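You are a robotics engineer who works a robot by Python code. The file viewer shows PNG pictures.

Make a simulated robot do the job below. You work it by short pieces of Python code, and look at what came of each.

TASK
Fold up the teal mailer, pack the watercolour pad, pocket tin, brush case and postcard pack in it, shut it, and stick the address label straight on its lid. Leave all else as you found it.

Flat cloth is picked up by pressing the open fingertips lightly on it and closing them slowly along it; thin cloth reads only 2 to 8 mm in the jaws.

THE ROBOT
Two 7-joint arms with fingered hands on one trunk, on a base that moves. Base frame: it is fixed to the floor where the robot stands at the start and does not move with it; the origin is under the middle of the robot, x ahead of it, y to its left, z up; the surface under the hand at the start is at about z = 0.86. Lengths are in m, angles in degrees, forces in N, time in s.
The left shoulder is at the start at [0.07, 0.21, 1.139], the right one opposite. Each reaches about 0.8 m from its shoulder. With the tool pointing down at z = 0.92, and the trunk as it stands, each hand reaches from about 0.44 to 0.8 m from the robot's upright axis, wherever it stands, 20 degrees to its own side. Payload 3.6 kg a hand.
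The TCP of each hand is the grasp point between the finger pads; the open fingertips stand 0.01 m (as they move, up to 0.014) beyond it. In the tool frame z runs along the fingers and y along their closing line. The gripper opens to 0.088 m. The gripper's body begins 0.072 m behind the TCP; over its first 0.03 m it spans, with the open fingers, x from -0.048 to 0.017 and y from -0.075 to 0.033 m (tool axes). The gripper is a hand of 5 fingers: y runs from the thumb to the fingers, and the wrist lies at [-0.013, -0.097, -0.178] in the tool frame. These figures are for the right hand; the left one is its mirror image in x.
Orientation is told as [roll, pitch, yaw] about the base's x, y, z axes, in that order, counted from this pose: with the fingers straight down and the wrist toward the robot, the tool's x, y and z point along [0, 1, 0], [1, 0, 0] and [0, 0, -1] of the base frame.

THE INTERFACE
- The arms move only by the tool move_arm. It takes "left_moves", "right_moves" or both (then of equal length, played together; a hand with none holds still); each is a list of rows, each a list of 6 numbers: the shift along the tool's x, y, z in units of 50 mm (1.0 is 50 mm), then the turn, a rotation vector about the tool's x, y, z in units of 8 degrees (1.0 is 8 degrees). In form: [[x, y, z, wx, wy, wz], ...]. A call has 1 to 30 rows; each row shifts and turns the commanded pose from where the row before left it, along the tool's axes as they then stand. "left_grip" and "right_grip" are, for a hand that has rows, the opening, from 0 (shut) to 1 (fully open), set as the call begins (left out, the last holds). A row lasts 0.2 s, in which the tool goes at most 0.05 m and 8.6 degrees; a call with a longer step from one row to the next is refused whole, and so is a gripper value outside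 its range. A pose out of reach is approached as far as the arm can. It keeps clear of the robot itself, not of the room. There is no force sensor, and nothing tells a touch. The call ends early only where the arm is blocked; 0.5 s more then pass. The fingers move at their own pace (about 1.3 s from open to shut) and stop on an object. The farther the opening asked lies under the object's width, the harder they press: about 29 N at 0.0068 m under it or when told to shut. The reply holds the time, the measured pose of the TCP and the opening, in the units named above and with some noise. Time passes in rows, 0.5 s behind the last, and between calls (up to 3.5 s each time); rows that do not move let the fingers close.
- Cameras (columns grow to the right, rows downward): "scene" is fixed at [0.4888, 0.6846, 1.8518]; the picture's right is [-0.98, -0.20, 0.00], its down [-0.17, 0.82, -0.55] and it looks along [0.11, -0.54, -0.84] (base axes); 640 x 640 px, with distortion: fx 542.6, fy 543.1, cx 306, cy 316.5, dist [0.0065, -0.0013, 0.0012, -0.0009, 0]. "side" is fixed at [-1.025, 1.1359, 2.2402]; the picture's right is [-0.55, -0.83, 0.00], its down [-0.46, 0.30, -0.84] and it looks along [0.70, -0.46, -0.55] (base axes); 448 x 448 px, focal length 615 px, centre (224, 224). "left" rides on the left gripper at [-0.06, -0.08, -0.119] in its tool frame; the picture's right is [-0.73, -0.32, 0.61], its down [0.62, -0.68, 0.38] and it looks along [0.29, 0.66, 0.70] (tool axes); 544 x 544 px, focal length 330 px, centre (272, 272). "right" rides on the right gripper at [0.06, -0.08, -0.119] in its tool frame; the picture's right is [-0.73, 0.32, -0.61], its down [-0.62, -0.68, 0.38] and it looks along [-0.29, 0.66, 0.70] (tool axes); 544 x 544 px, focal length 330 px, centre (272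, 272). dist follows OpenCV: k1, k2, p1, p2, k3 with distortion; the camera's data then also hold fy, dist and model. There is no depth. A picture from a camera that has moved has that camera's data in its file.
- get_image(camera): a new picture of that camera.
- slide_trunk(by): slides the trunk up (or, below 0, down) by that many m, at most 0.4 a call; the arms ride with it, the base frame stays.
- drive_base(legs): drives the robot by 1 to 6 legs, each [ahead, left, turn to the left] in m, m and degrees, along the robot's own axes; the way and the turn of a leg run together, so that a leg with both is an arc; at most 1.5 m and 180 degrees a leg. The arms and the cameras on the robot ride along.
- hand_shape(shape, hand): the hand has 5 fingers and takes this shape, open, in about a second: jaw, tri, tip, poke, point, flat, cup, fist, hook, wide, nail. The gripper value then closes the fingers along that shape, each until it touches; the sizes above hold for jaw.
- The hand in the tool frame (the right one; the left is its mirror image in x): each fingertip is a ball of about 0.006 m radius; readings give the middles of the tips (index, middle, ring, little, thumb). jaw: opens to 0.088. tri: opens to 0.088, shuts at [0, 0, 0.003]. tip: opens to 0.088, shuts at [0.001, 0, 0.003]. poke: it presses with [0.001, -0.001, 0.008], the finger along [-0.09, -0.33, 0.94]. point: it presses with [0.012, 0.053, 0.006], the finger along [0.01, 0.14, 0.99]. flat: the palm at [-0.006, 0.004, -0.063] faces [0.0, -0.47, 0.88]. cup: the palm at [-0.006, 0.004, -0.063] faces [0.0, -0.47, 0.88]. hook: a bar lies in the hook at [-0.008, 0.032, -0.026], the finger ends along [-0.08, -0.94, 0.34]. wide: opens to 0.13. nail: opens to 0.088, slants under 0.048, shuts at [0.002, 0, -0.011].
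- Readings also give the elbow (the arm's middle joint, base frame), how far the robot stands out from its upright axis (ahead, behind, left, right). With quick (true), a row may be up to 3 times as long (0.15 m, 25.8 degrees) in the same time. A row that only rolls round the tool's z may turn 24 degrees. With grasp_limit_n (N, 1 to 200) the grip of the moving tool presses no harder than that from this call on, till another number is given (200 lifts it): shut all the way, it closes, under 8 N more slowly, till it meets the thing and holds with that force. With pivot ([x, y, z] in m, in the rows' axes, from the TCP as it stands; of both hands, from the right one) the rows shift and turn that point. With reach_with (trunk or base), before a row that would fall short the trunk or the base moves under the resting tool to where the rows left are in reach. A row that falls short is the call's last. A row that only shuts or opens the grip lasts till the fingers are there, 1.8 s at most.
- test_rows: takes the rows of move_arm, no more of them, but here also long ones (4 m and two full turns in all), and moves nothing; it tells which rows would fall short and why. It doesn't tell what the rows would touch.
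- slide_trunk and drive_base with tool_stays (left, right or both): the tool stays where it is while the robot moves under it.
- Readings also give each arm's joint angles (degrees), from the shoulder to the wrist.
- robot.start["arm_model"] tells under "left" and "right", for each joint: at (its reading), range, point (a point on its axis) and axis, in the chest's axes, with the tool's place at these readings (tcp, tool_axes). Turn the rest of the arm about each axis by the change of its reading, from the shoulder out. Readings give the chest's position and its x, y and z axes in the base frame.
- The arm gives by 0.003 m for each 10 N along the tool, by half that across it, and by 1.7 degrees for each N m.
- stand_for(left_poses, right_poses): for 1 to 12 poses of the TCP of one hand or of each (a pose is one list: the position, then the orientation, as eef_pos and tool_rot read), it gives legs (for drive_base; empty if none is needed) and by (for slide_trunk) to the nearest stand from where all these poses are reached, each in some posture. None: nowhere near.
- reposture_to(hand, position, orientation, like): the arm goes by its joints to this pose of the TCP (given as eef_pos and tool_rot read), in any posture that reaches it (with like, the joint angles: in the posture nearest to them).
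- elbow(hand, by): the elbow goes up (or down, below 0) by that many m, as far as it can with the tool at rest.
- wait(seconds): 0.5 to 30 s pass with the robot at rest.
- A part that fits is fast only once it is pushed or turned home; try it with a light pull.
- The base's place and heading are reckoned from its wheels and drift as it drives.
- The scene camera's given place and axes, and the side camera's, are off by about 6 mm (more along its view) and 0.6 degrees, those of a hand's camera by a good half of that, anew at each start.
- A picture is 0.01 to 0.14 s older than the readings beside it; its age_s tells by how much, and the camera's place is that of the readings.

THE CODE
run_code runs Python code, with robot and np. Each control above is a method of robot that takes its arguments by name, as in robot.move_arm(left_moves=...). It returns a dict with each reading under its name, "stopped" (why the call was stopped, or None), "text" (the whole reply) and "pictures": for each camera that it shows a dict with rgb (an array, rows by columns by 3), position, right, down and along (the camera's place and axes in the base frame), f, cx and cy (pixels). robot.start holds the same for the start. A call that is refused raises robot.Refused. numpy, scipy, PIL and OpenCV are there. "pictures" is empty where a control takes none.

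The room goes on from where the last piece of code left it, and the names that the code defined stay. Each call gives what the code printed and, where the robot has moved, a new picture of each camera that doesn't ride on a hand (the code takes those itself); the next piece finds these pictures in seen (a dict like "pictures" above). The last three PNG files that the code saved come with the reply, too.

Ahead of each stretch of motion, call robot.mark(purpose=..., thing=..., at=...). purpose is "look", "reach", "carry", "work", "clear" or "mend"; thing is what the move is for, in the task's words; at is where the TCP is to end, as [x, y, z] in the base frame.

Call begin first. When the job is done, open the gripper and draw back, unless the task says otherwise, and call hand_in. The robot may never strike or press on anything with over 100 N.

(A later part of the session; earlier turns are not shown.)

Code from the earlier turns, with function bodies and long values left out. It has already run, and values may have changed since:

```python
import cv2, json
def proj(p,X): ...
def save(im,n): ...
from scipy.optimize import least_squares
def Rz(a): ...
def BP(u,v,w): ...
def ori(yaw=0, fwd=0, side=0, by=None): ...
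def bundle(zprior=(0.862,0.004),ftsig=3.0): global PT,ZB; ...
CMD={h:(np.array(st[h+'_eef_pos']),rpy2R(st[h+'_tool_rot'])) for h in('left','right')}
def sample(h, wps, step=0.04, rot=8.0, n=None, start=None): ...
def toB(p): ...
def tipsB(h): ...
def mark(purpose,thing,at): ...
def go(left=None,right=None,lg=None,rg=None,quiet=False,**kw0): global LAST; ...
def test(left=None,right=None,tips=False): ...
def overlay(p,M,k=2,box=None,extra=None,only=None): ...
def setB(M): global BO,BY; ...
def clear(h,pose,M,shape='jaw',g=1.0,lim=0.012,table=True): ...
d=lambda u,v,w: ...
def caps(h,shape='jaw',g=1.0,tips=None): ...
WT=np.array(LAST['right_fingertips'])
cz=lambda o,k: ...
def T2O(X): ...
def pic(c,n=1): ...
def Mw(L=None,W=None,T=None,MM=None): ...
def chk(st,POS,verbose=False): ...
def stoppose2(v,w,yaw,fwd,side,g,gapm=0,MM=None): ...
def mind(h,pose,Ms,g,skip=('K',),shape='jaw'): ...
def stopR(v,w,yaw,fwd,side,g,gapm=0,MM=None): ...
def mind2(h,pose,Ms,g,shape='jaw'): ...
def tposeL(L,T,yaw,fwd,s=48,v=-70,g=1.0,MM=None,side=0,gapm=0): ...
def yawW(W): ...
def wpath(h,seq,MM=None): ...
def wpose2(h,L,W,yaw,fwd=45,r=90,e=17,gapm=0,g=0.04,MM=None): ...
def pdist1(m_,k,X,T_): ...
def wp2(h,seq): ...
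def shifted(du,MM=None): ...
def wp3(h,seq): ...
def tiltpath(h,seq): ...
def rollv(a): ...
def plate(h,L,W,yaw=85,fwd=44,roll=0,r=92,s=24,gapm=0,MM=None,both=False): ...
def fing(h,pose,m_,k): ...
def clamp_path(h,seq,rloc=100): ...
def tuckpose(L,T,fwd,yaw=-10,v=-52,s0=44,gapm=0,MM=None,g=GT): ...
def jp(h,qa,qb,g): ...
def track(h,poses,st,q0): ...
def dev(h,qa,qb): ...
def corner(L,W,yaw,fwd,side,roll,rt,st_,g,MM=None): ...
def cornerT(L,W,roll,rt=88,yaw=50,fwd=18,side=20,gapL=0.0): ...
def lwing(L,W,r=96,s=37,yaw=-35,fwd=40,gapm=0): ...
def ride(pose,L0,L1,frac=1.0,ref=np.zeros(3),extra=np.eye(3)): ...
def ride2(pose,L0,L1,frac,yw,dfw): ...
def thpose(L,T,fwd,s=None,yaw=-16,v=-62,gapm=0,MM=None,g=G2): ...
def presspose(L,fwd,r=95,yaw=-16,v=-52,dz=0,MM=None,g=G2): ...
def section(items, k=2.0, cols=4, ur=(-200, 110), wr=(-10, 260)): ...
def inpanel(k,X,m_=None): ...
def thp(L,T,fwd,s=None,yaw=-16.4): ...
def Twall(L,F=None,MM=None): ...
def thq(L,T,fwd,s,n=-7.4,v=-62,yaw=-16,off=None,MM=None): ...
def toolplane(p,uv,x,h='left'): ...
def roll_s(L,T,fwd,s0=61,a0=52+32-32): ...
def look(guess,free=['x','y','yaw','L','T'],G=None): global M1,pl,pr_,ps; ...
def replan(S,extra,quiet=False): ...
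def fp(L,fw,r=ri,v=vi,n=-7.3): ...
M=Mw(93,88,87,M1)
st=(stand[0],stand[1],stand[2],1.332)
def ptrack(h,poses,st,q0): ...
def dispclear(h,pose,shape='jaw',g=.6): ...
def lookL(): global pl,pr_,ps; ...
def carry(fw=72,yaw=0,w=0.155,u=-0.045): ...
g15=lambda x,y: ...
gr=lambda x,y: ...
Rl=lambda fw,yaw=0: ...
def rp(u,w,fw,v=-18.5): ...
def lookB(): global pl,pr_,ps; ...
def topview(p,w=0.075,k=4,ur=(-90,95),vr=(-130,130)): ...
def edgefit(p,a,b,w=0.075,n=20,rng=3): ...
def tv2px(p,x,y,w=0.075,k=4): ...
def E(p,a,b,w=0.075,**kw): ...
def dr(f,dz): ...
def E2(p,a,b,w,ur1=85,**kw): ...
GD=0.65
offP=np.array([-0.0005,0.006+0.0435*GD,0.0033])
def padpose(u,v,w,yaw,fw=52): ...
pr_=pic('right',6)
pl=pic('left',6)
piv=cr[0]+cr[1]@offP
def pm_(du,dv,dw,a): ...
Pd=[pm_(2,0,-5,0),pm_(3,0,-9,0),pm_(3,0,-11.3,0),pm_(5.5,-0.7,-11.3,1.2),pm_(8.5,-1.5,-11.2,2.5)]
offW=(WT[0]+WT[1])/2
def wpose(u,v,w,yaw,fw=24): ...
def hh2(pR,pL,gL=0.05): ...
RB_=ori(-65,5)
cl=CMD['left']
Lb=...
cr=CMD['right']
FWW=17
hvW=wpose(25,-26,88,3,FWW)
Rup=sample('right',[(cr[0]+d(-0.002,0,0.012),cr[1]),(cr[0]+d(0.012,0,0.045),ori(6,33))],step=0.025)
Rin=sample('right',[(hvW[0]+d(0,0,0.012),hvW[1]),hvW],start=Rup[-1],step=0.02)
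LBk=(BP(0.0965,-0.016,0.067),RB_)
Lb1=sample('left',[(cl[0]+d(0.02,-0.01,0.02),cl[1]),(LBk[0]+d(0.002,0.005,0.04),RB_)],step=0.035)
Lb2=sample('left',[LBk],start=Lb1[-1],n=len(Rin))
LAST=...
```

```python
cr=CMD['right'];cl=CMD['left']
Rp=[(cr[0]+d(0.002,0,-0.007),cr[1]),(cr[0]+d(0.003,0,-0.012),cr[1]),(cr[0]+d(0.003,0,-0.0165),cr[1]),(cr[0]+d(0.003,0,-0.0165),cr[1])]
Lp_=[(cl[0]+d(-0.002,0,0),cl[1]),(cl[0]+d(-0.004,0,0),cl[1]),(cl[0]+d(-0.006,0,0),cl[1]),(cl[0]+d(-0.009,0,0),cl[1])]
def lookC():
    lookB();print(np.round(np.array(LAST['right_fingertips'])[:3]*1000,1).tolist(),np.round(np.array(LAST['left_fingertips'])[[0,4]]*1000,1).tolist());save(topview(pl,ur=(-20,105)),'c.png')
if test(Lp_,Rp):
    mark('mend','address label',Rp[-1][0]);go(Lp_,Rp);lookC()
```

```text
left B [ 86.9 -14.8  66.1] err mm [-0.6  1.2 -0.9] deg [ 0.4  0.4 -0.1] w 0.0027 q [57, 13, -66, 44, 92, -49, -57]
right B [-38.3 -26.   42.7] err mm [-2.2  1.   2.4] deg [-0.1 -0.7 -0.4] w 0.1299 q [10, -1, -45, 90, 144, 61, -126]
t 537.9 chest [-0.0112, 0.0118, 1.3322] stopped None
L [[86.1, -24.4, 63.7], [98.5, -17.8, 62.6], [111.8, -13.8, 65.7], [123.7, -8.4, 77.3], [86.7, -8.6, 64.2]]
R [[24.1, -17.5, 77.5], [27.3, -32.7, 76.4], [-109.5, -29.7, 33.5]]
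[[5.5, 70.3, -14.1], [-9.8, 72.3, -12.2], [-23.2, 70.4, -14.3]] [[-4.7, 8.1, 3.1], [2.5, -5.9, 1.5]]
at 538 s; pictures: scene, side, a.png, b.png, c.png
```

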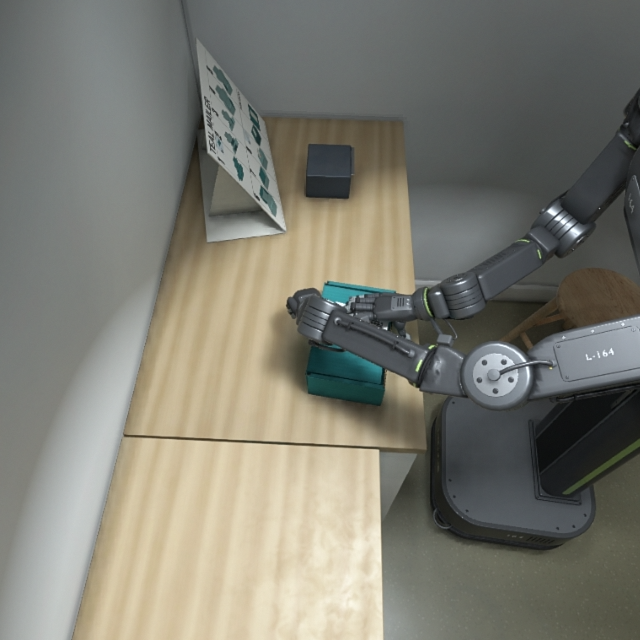

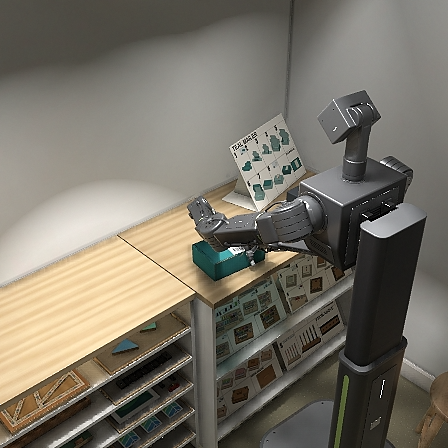

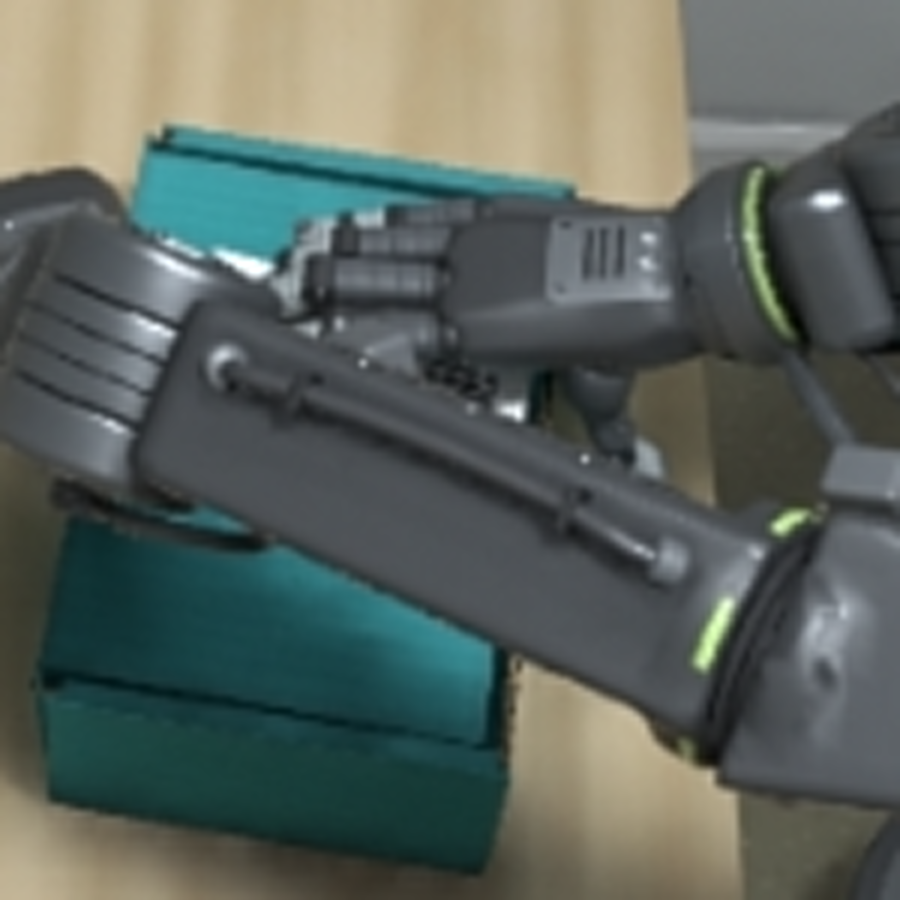

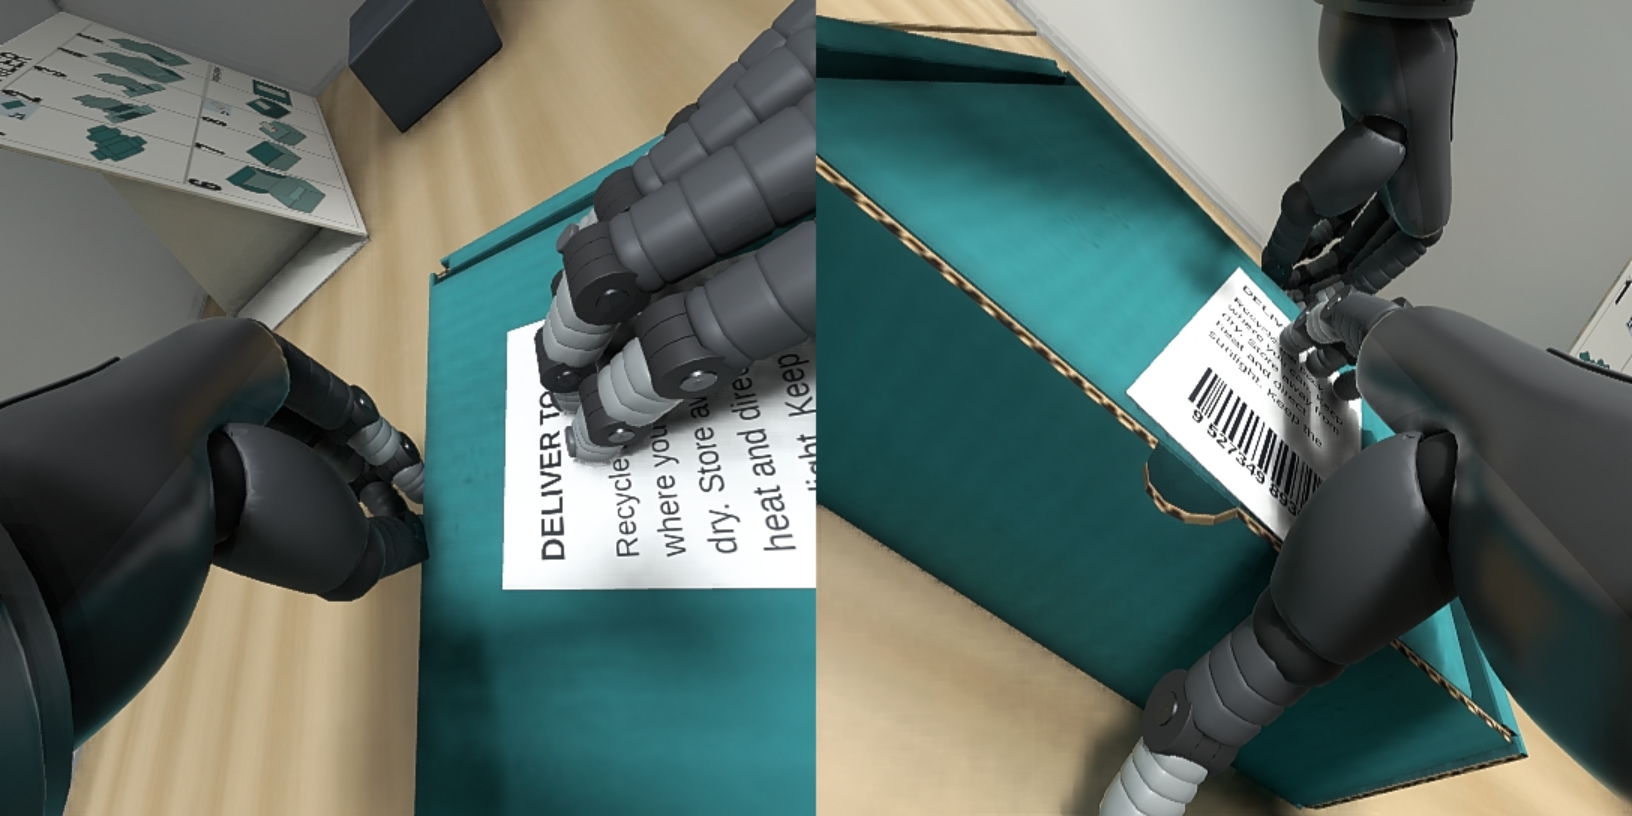

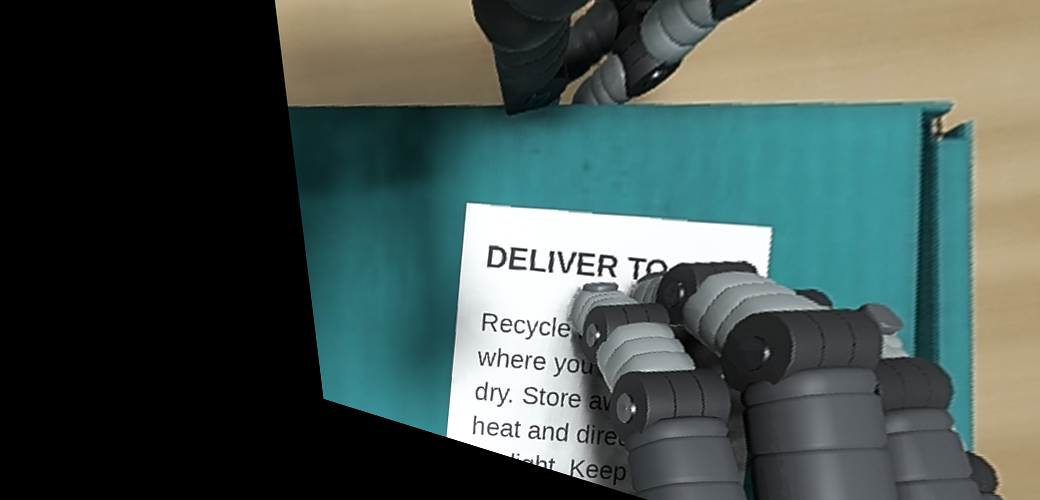

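```python
cr=CMD['right'];cl=CMD['left'];piv=cr[0]+cr[1]@offW
def pw_(du,dv,dw,a): R=Rz(a)@cr[1];return (piv+d(du/1000,dv/1000,dw/1000)-R@offW,R)
Rp=[pw_(1,0,-2.5,0),pw_(3,0.5,-4.5,1),pw_(6,1,-4.5,2.3),pw_(9,1.5,-4.5,3.6),pw_(12,2,-4.5,5)]
Lp_=[(cl[0]+d(-0.001*k,0,0),cl[1]) for k in (1,2,3,4,4.5)]
if test(Lp_,Rp):
    mark('mend','address label',Rp[-1][0]);go(Lp_,Rp);lookC()
```

```text
left B [ 83.  -15.8  67.3] err mm [-0.   0.2  0.3] deg [ 0.3  0.3 -0.1] w 0.0041 q [57, 14, -66, 46, 91, -49, -56]
right B [-29.8 -28.6  43.2] err mm [-6.1  2.   7.4] deg [ 0.1 -2.2 -0.3] w 0.1296 q [11, 2, -45, 90, 149, 56, -129]
t 539.6 chest [-0.0138, 0.0105, 1.3331] stopped None
L [[82.2, -25.3, 64.9], [94.6, -18.7, 63.8], [107.9, -14.7, 66.9], [119.8, -9.3, 78.6], [82.8, -9.5, 65.3]]
R [[30.7, -15.0, 77.6], [35.2, -29.5, 78.6], [-100.0, -37.3, 32.2]]
[[5.2, 69.7, -12.2], [-9.8, 72.3, -12.2], [-23.2, 70.4, -14.3]] [[-4.7, 8.1, 3.1], [2.5, -5.9, 1.5]]
at 540 s; pictures: scene, side, a.png, b.png, c.png
```

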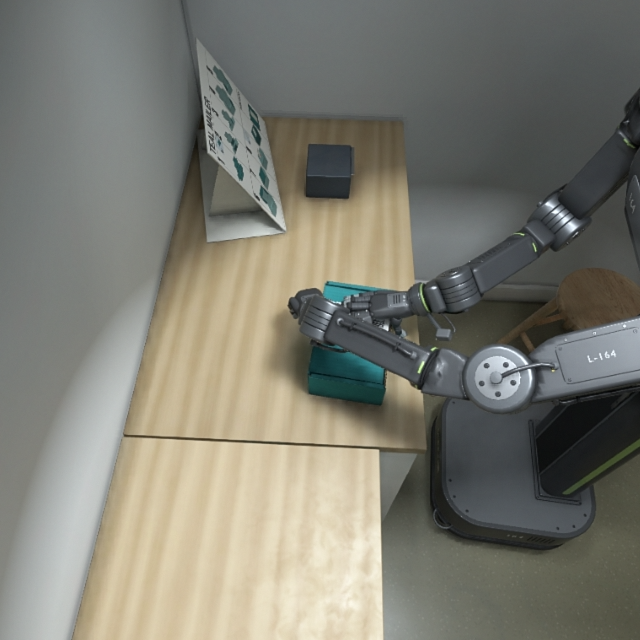

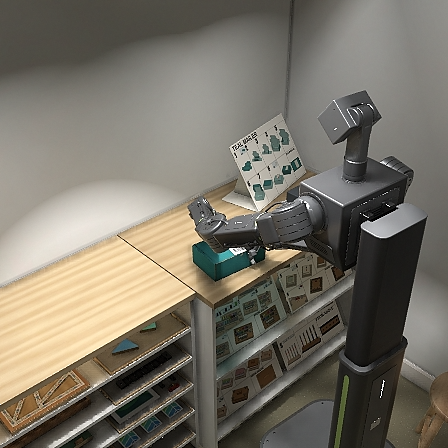

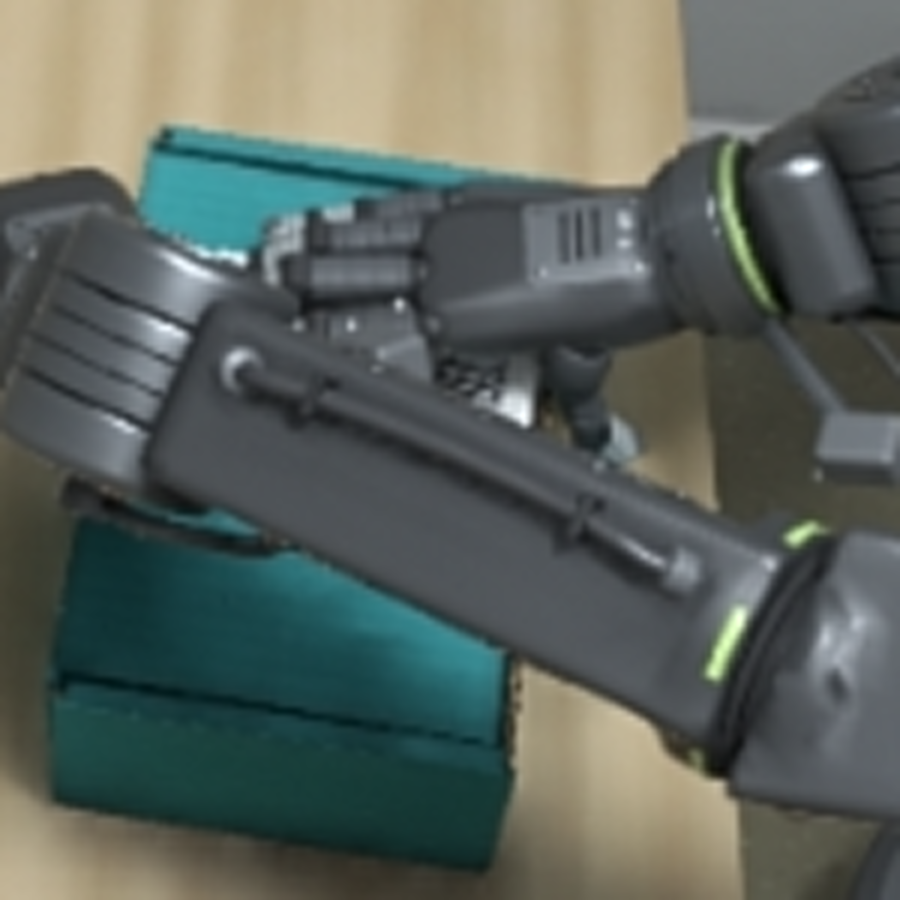

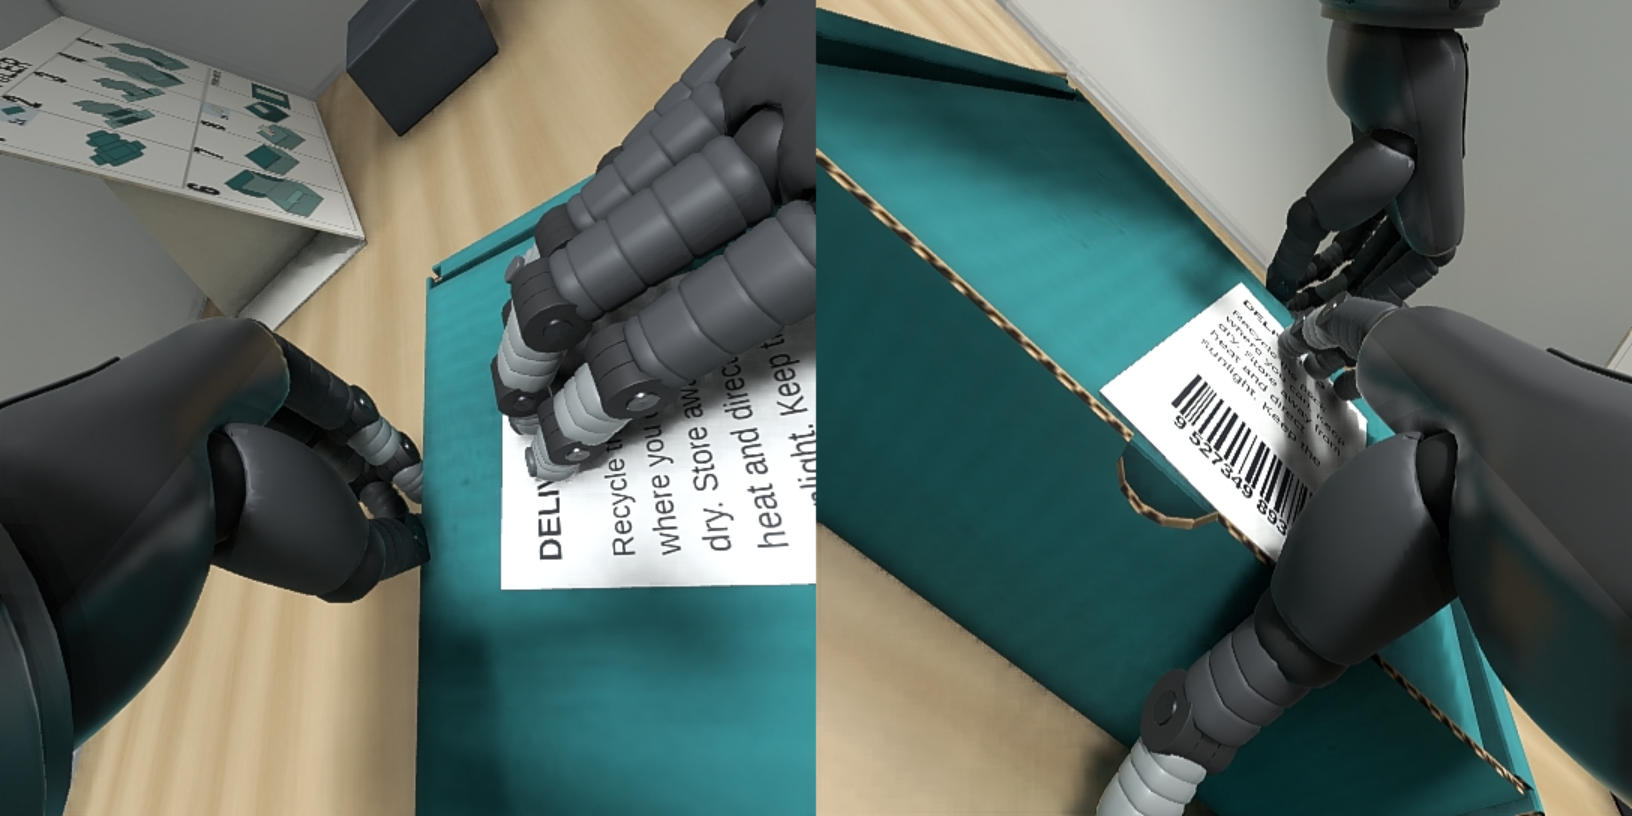

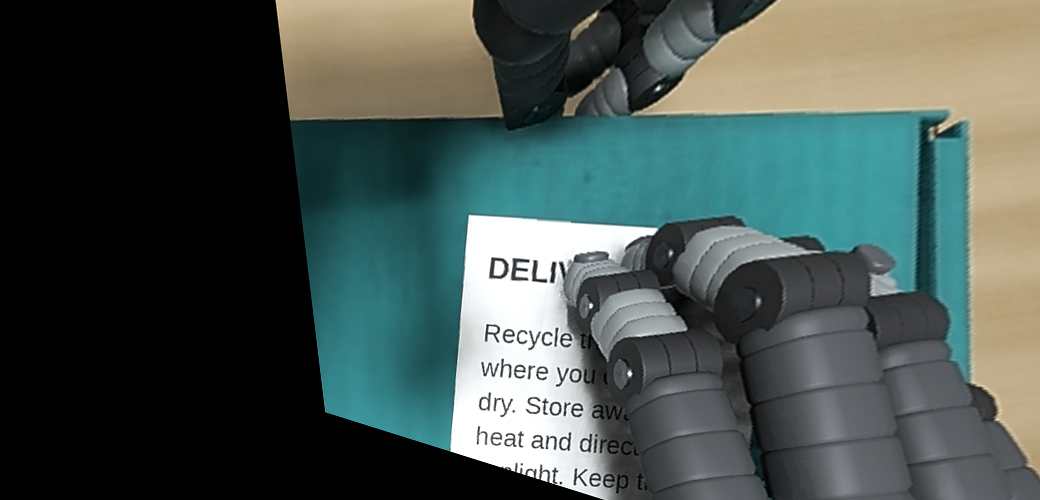

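```python
cr=CMD['right'];cl=CMD['left']
Rr=[(cr[0]+d(-0.004,0,0.007),cr[1]),(cr[0]+d(-0.006,0,0.016),cr[1]),(cr[0]+d(-0.014,0,0.026),cr[1]),(cr[0]+d(-0.026,0.002,0.03),cr[1])]
LW2=(BP(0.0,0.115,0.15),ori(-80,5))
Ll=[cl]+sample('left',[(cl[0]+d(0.008,0,0.012),cl[1]),(cl[0]+d(0.004,0.03,0.06),cl[1]),LW2],step=0.035)
if test(Ll,Rr):
    mark('clear','address label',LW2[0]);go(Ll,Rr,lg=0.3);lookB();save(topview(pl,ur=(-90,90)),'c.png')
```

```text
left B [ -0.8 114.9 149.6] err mm [-0.8 -0.1 -0.4] deg [0.2 0.2 0.1] w 0.0391 q [54, 44, -60, 79, 101, -65, -63]
right B [-52.7 -27.   66.7] err mm [-3.   1.6  0.9] deg [-0.2  0.1  0. ] w 0.1297 q [10, 2, -46, 98, 151, 63, -133]
t 541.6 chest [-0.0124, 0.0118, 1.3343] stopped None
L [[-1.7, 89.4, 148.9], [13.0, 90.6, 149.1], [27.0, 93.0, 151.8], [39.3, 94.9, 161.5], [-5.5, 140.0, 145.2]]
R [[9.1, -12.9, 98.6], [11.3, -26.9, 97.6], [-123.4, -37.0, 58.8]]
at 542 s; pictures: scene, side, a.png, b.png, c.png
```

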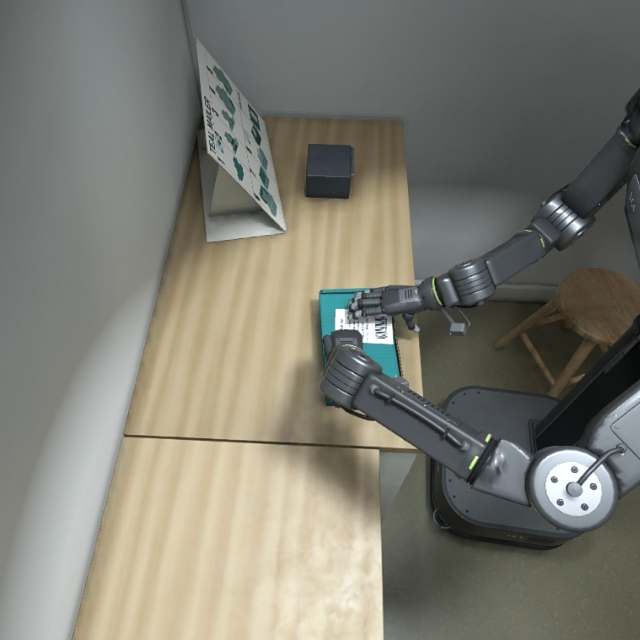

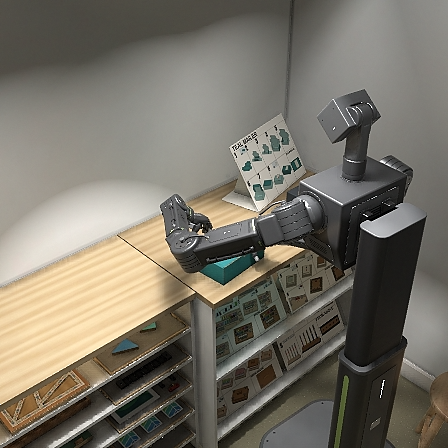

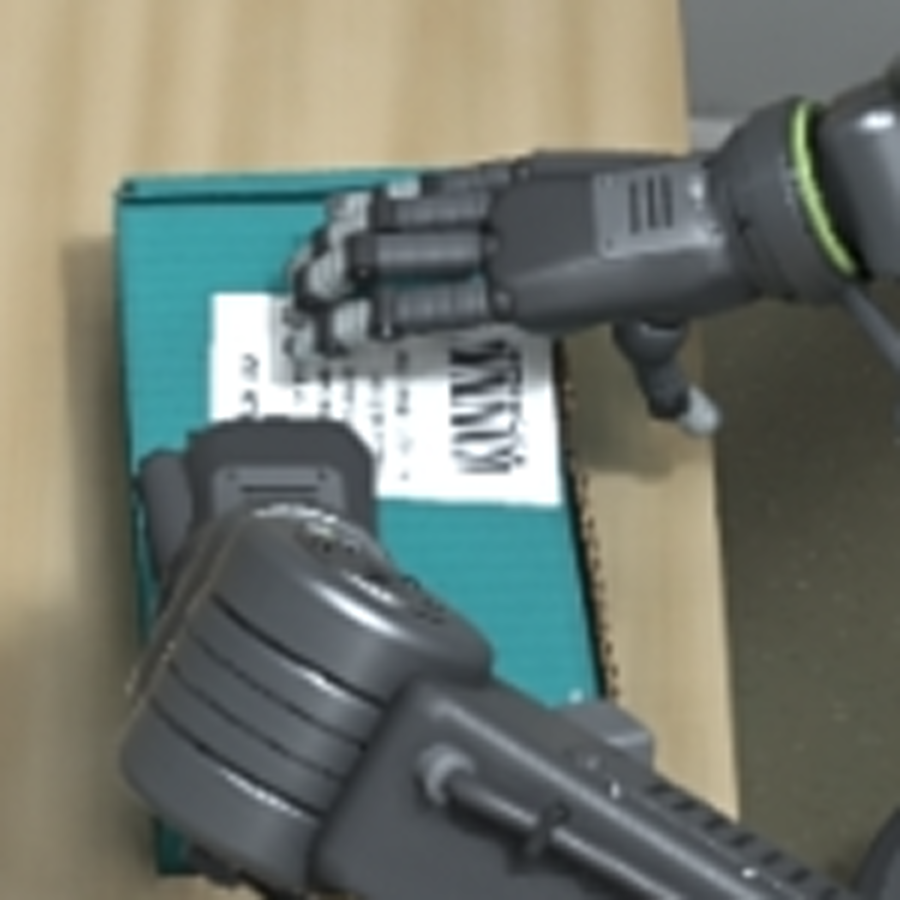

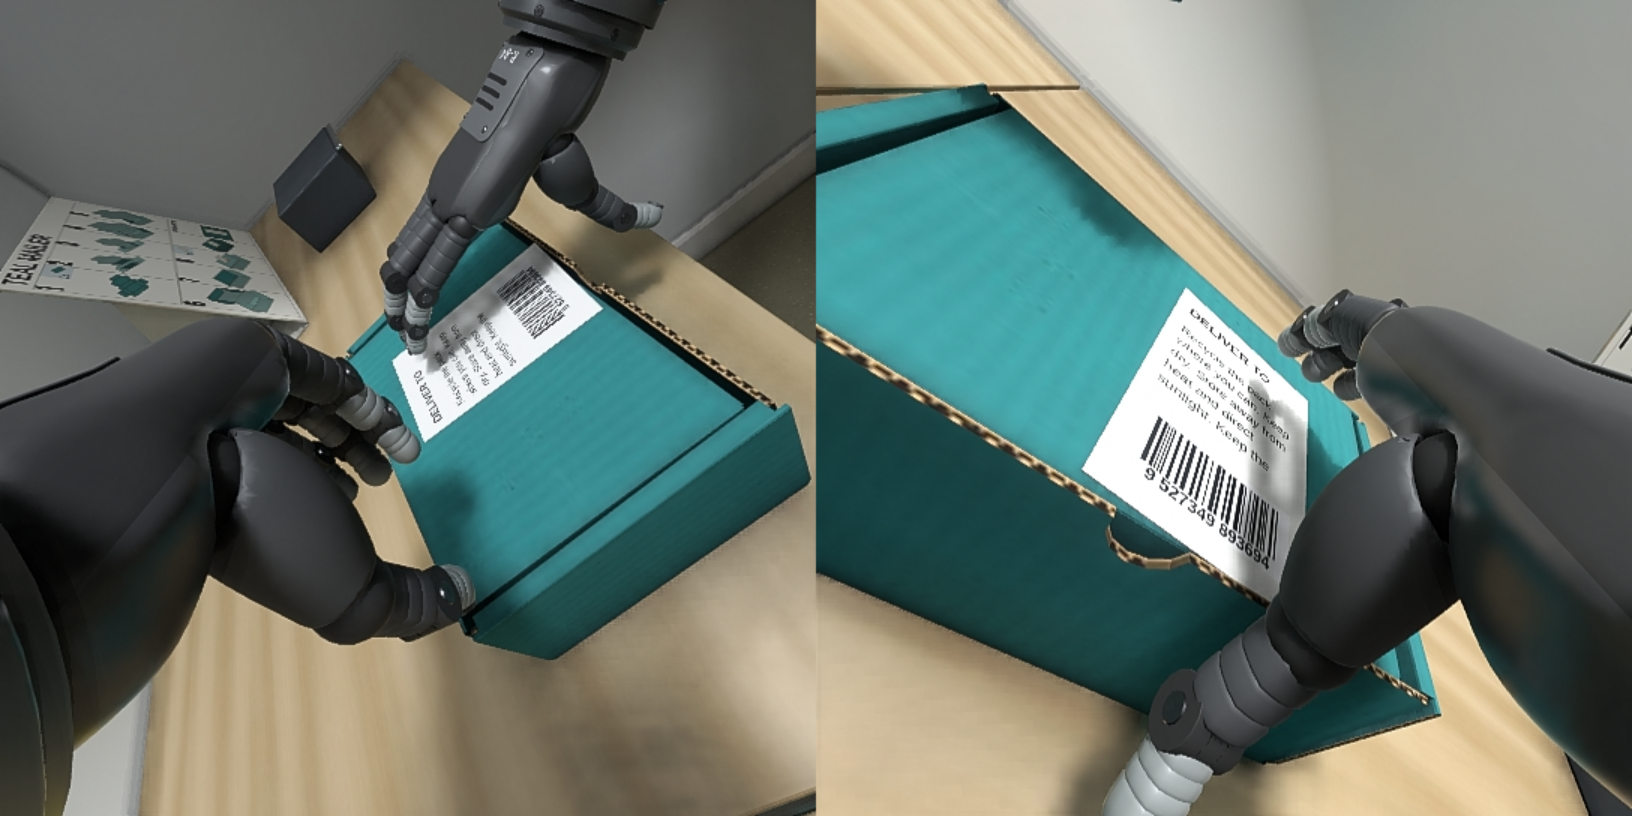

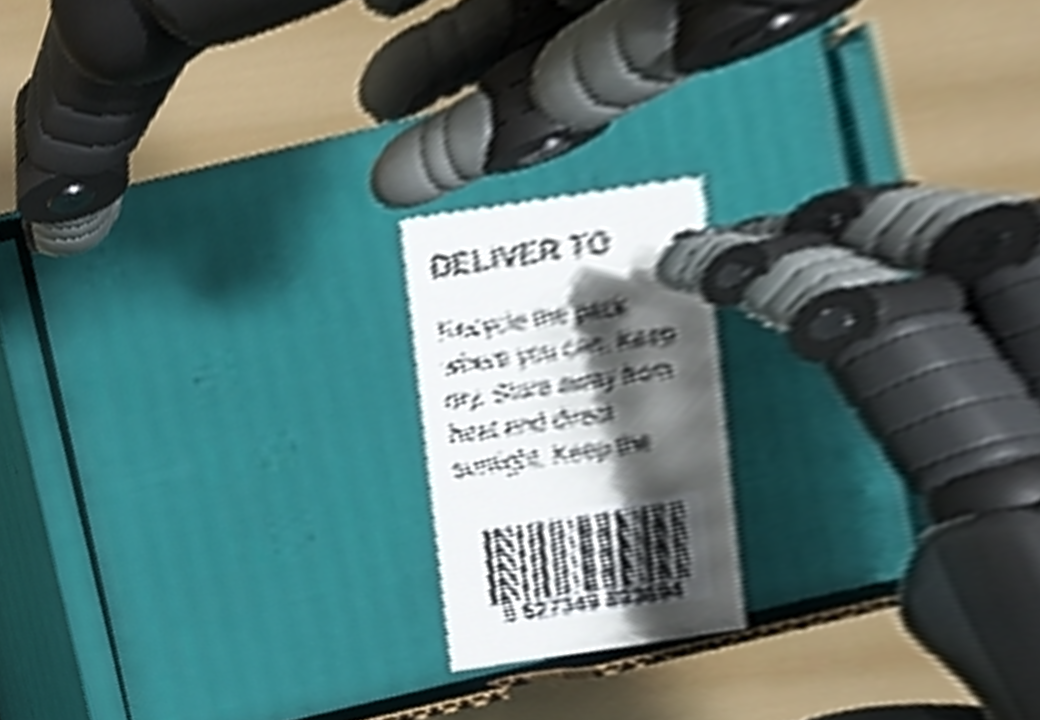

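```python
ps=pic('scene',6);pl=pic('left',6);pr_=pic('right',6)
fs=cz((300,260),6)
M0_=Mw(94,88,87);M0_['K']=87.5;M0_['F']=91
def fitbox(M0_,picks):
    x0=np.array([M0_['x'],M0_['y'],M0_['yaw']])
    def res(x):
        m_=dict(M0_);m_.update(x=x[0],y=x[1],yaw=x[2]);return np.concatenate([proj(p,np.array([x[0],x[1],ZB])+Rz(x[2])@np.array(P)/1000)-uv for p,P,uv in picks])
    s=least_squares(res,x0,x_scale=[.001,.001,.5]);m_=dict(M0_);m_.update(x=s.x[0],y=s.x[1],yaw=s.x[2]);print(np.round(s.x,4),np.round(s.fun,1));return m_
M=fitbox(M0_,[(pl,(-72.5,114.7,75),g15(790,406)),(pl,(72.5,114.7,75),g15(472,638)),(pl,(-72.5,114.7,-1),g15(810,484)),(pl,(72.5,114.7,-1),g15(553,660)),(pr_,(-72.5,-114.7,75),gr(1441,713)),(pr_,(-72.5,-114.7,-1),gr(1266,763)),(pr_,(72.5,114.7,75),gr(985,85))])
setB(M)
save(overlay(ps,M,6,(300,260,450,420),only=['base','L','F','Al','Ar']),'a.png')
save(np.vstack([topview(pl,w=0.072,ur=(-85,85)),topview(pr_,w=0.072,ur=(-85,85))]),'b.png')
save(cv2.resize(pr_['rgb'][170:420,150:360],None,fx=5,fy=5,interpolation=cv2.INTER_CUBIC),'c.png')
print([round(float(BP(u/1000,v/1000,0)@[0.988,0.156,0]),3) for u,v in [(-72,113),(-72,-113)]])
```

```text
[ 0.5043  0.1149 13.8505] [-0.6  1.2  0.3  0.2  1.2 -0.2  0.  -0.7  1.8 -1.1  1.3  1.3  1.1 -2.9]
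[0.435, 0.454]
at 542 s; pictures: a.png, b.png, c.png
```

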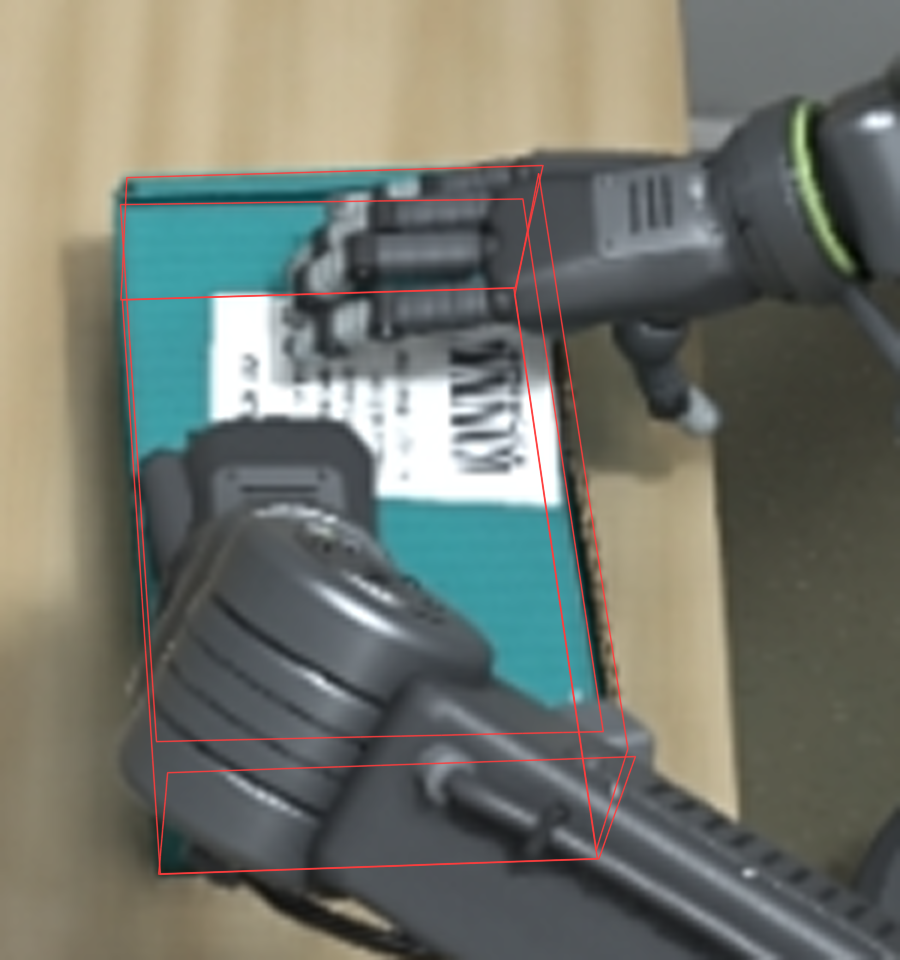

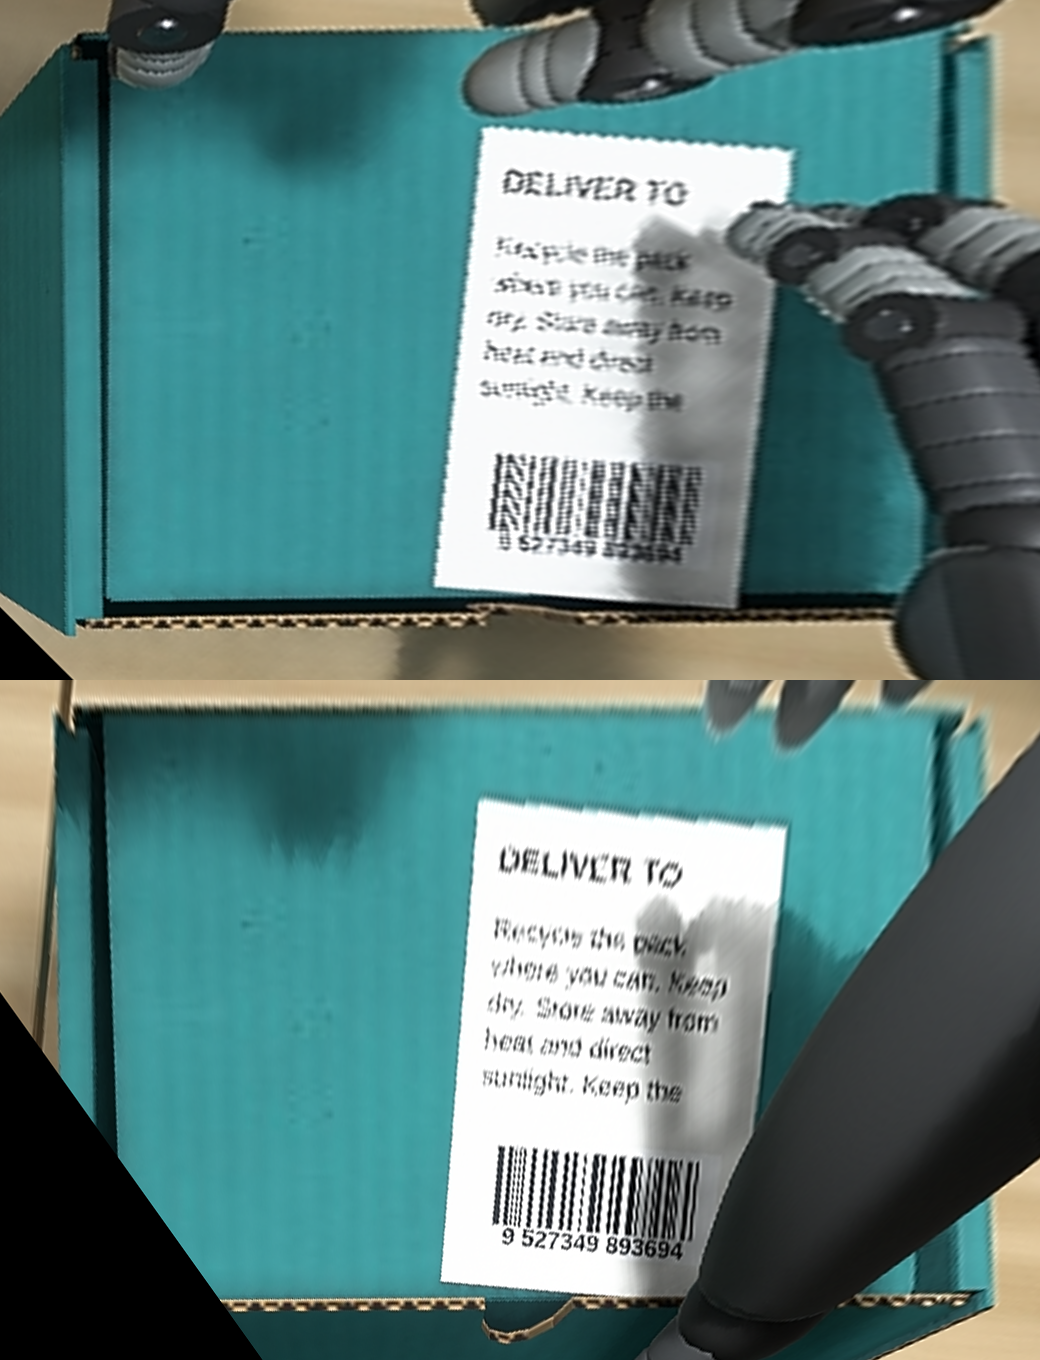

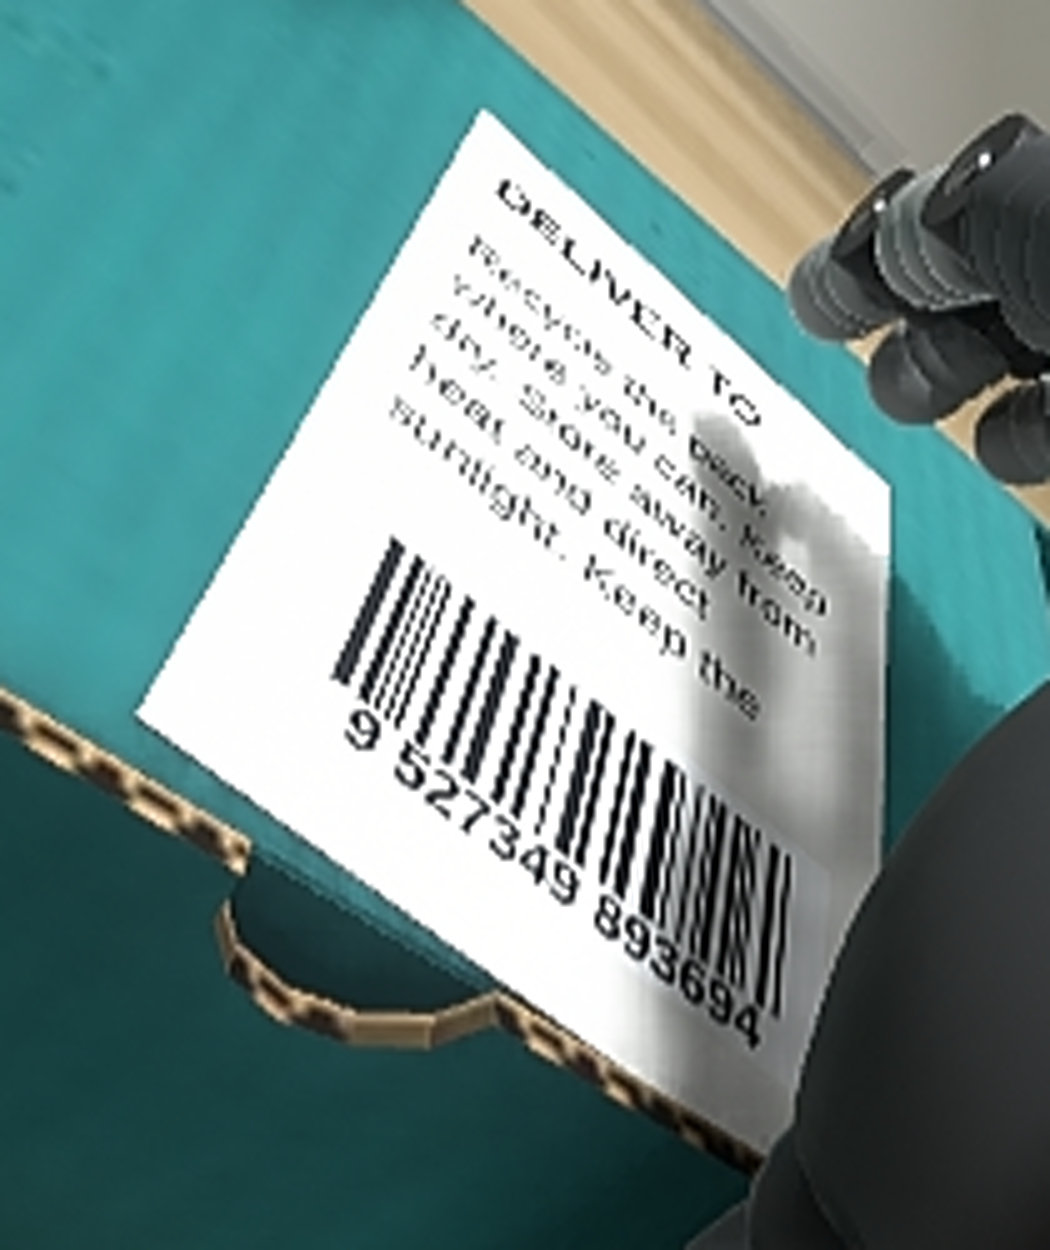

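```python
cr=CMD['right'];Rw=Rz(-3)@cr[1]
er=np.array([-2.6,2.0,0.6])
def dab(u,v,w): return (BP(*((np.array([u,v,w])-er)/1000))-Rw@offW,Rw)
print(np.round(tipsB('right')*1000,1))
D1=[dab(-5,-23,86),dab(-7,-23,78),dab(-7,-23,72),dab(-7,-23,68.5)]+[dab(-7,-23,68.5)]*6
D2=[dab(-8,-23,78),dab(-16,-22,86),dab(-38,-20,86),dab(-44,-19,77),dab(-44,-19,71),dab(-44,-19,67)]+[dab(-44,-19,67)]*6
for q in (dab(-7,-23,77),dab(-44,-19,76)): print(clear('right',q,M,'wide',1,0.015),hh2(q,CMD['left'],0.45),dispclear('right',q,'wide'))
if test(None,D1+D2):
    mark('work','address label',D1[-1][0]);go(None,D1);print(np.round(tipsB('right')[:3]*1000,1).tolist())
    mark('work','address label',D2[-1][0]);go(None,D2);lookB();save(topview(pl,w=0.072,ur=(-90,90)),'c.png')
```

```text
[[  17.4  -24.2   98.6]
 [  16.5  -38.3   97.6]
 [  15.2  -52.5  100.9]
 [   4.3  -66.4  115.1]
 [-117.1  -18.7   58.8]]
L:middle -3 indexP-index 107 disp:little 384 label:little 401 table:thumb 33
F:middle 13, L:middle -3, T:middle 12 index-index 125 disp:little 390 label:little 404 table:thumb 51
right B [-69.5 -11.2  42.4] err mm [-2.   3.   5.7] deg [-0.1 -1.1 -0.2] w 0.1298 q [5, 1, -48, 96, 142, 62, -125]
t 544.0 chest [-0.0138, 0.0127, 1.3349] stopped None
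[[-5.8, -14.7, 77.1], [-5.6, -29.3, 75.3], [-11.2, -42.0, 79.9]]
right B [-106.1   -7.8   40.9] err mm [-1.5  2.3  5.7] deg [-0.1 -1.1 -0.1] w 0.1297 q [0, 3, -50, 101, 138, 64, -124]
t 547.0 chest [-0.0134, 0.011, 1.3335] stopped None
L [[29.1, 78.9, 148.5], [43.7, 76.9, 148.7], [57.9, 76.0, 151.3], [70.4, 75.2, 161.0], [36.6, 129.1, 144.8]]
R [[-42.0, -11.3, 74.5], [-42.1, -25.9, 73.8], [-176.6, 1.7, 31.5]]
at 547 s; pictures: scene, side, a.png, b.png, c.png
```

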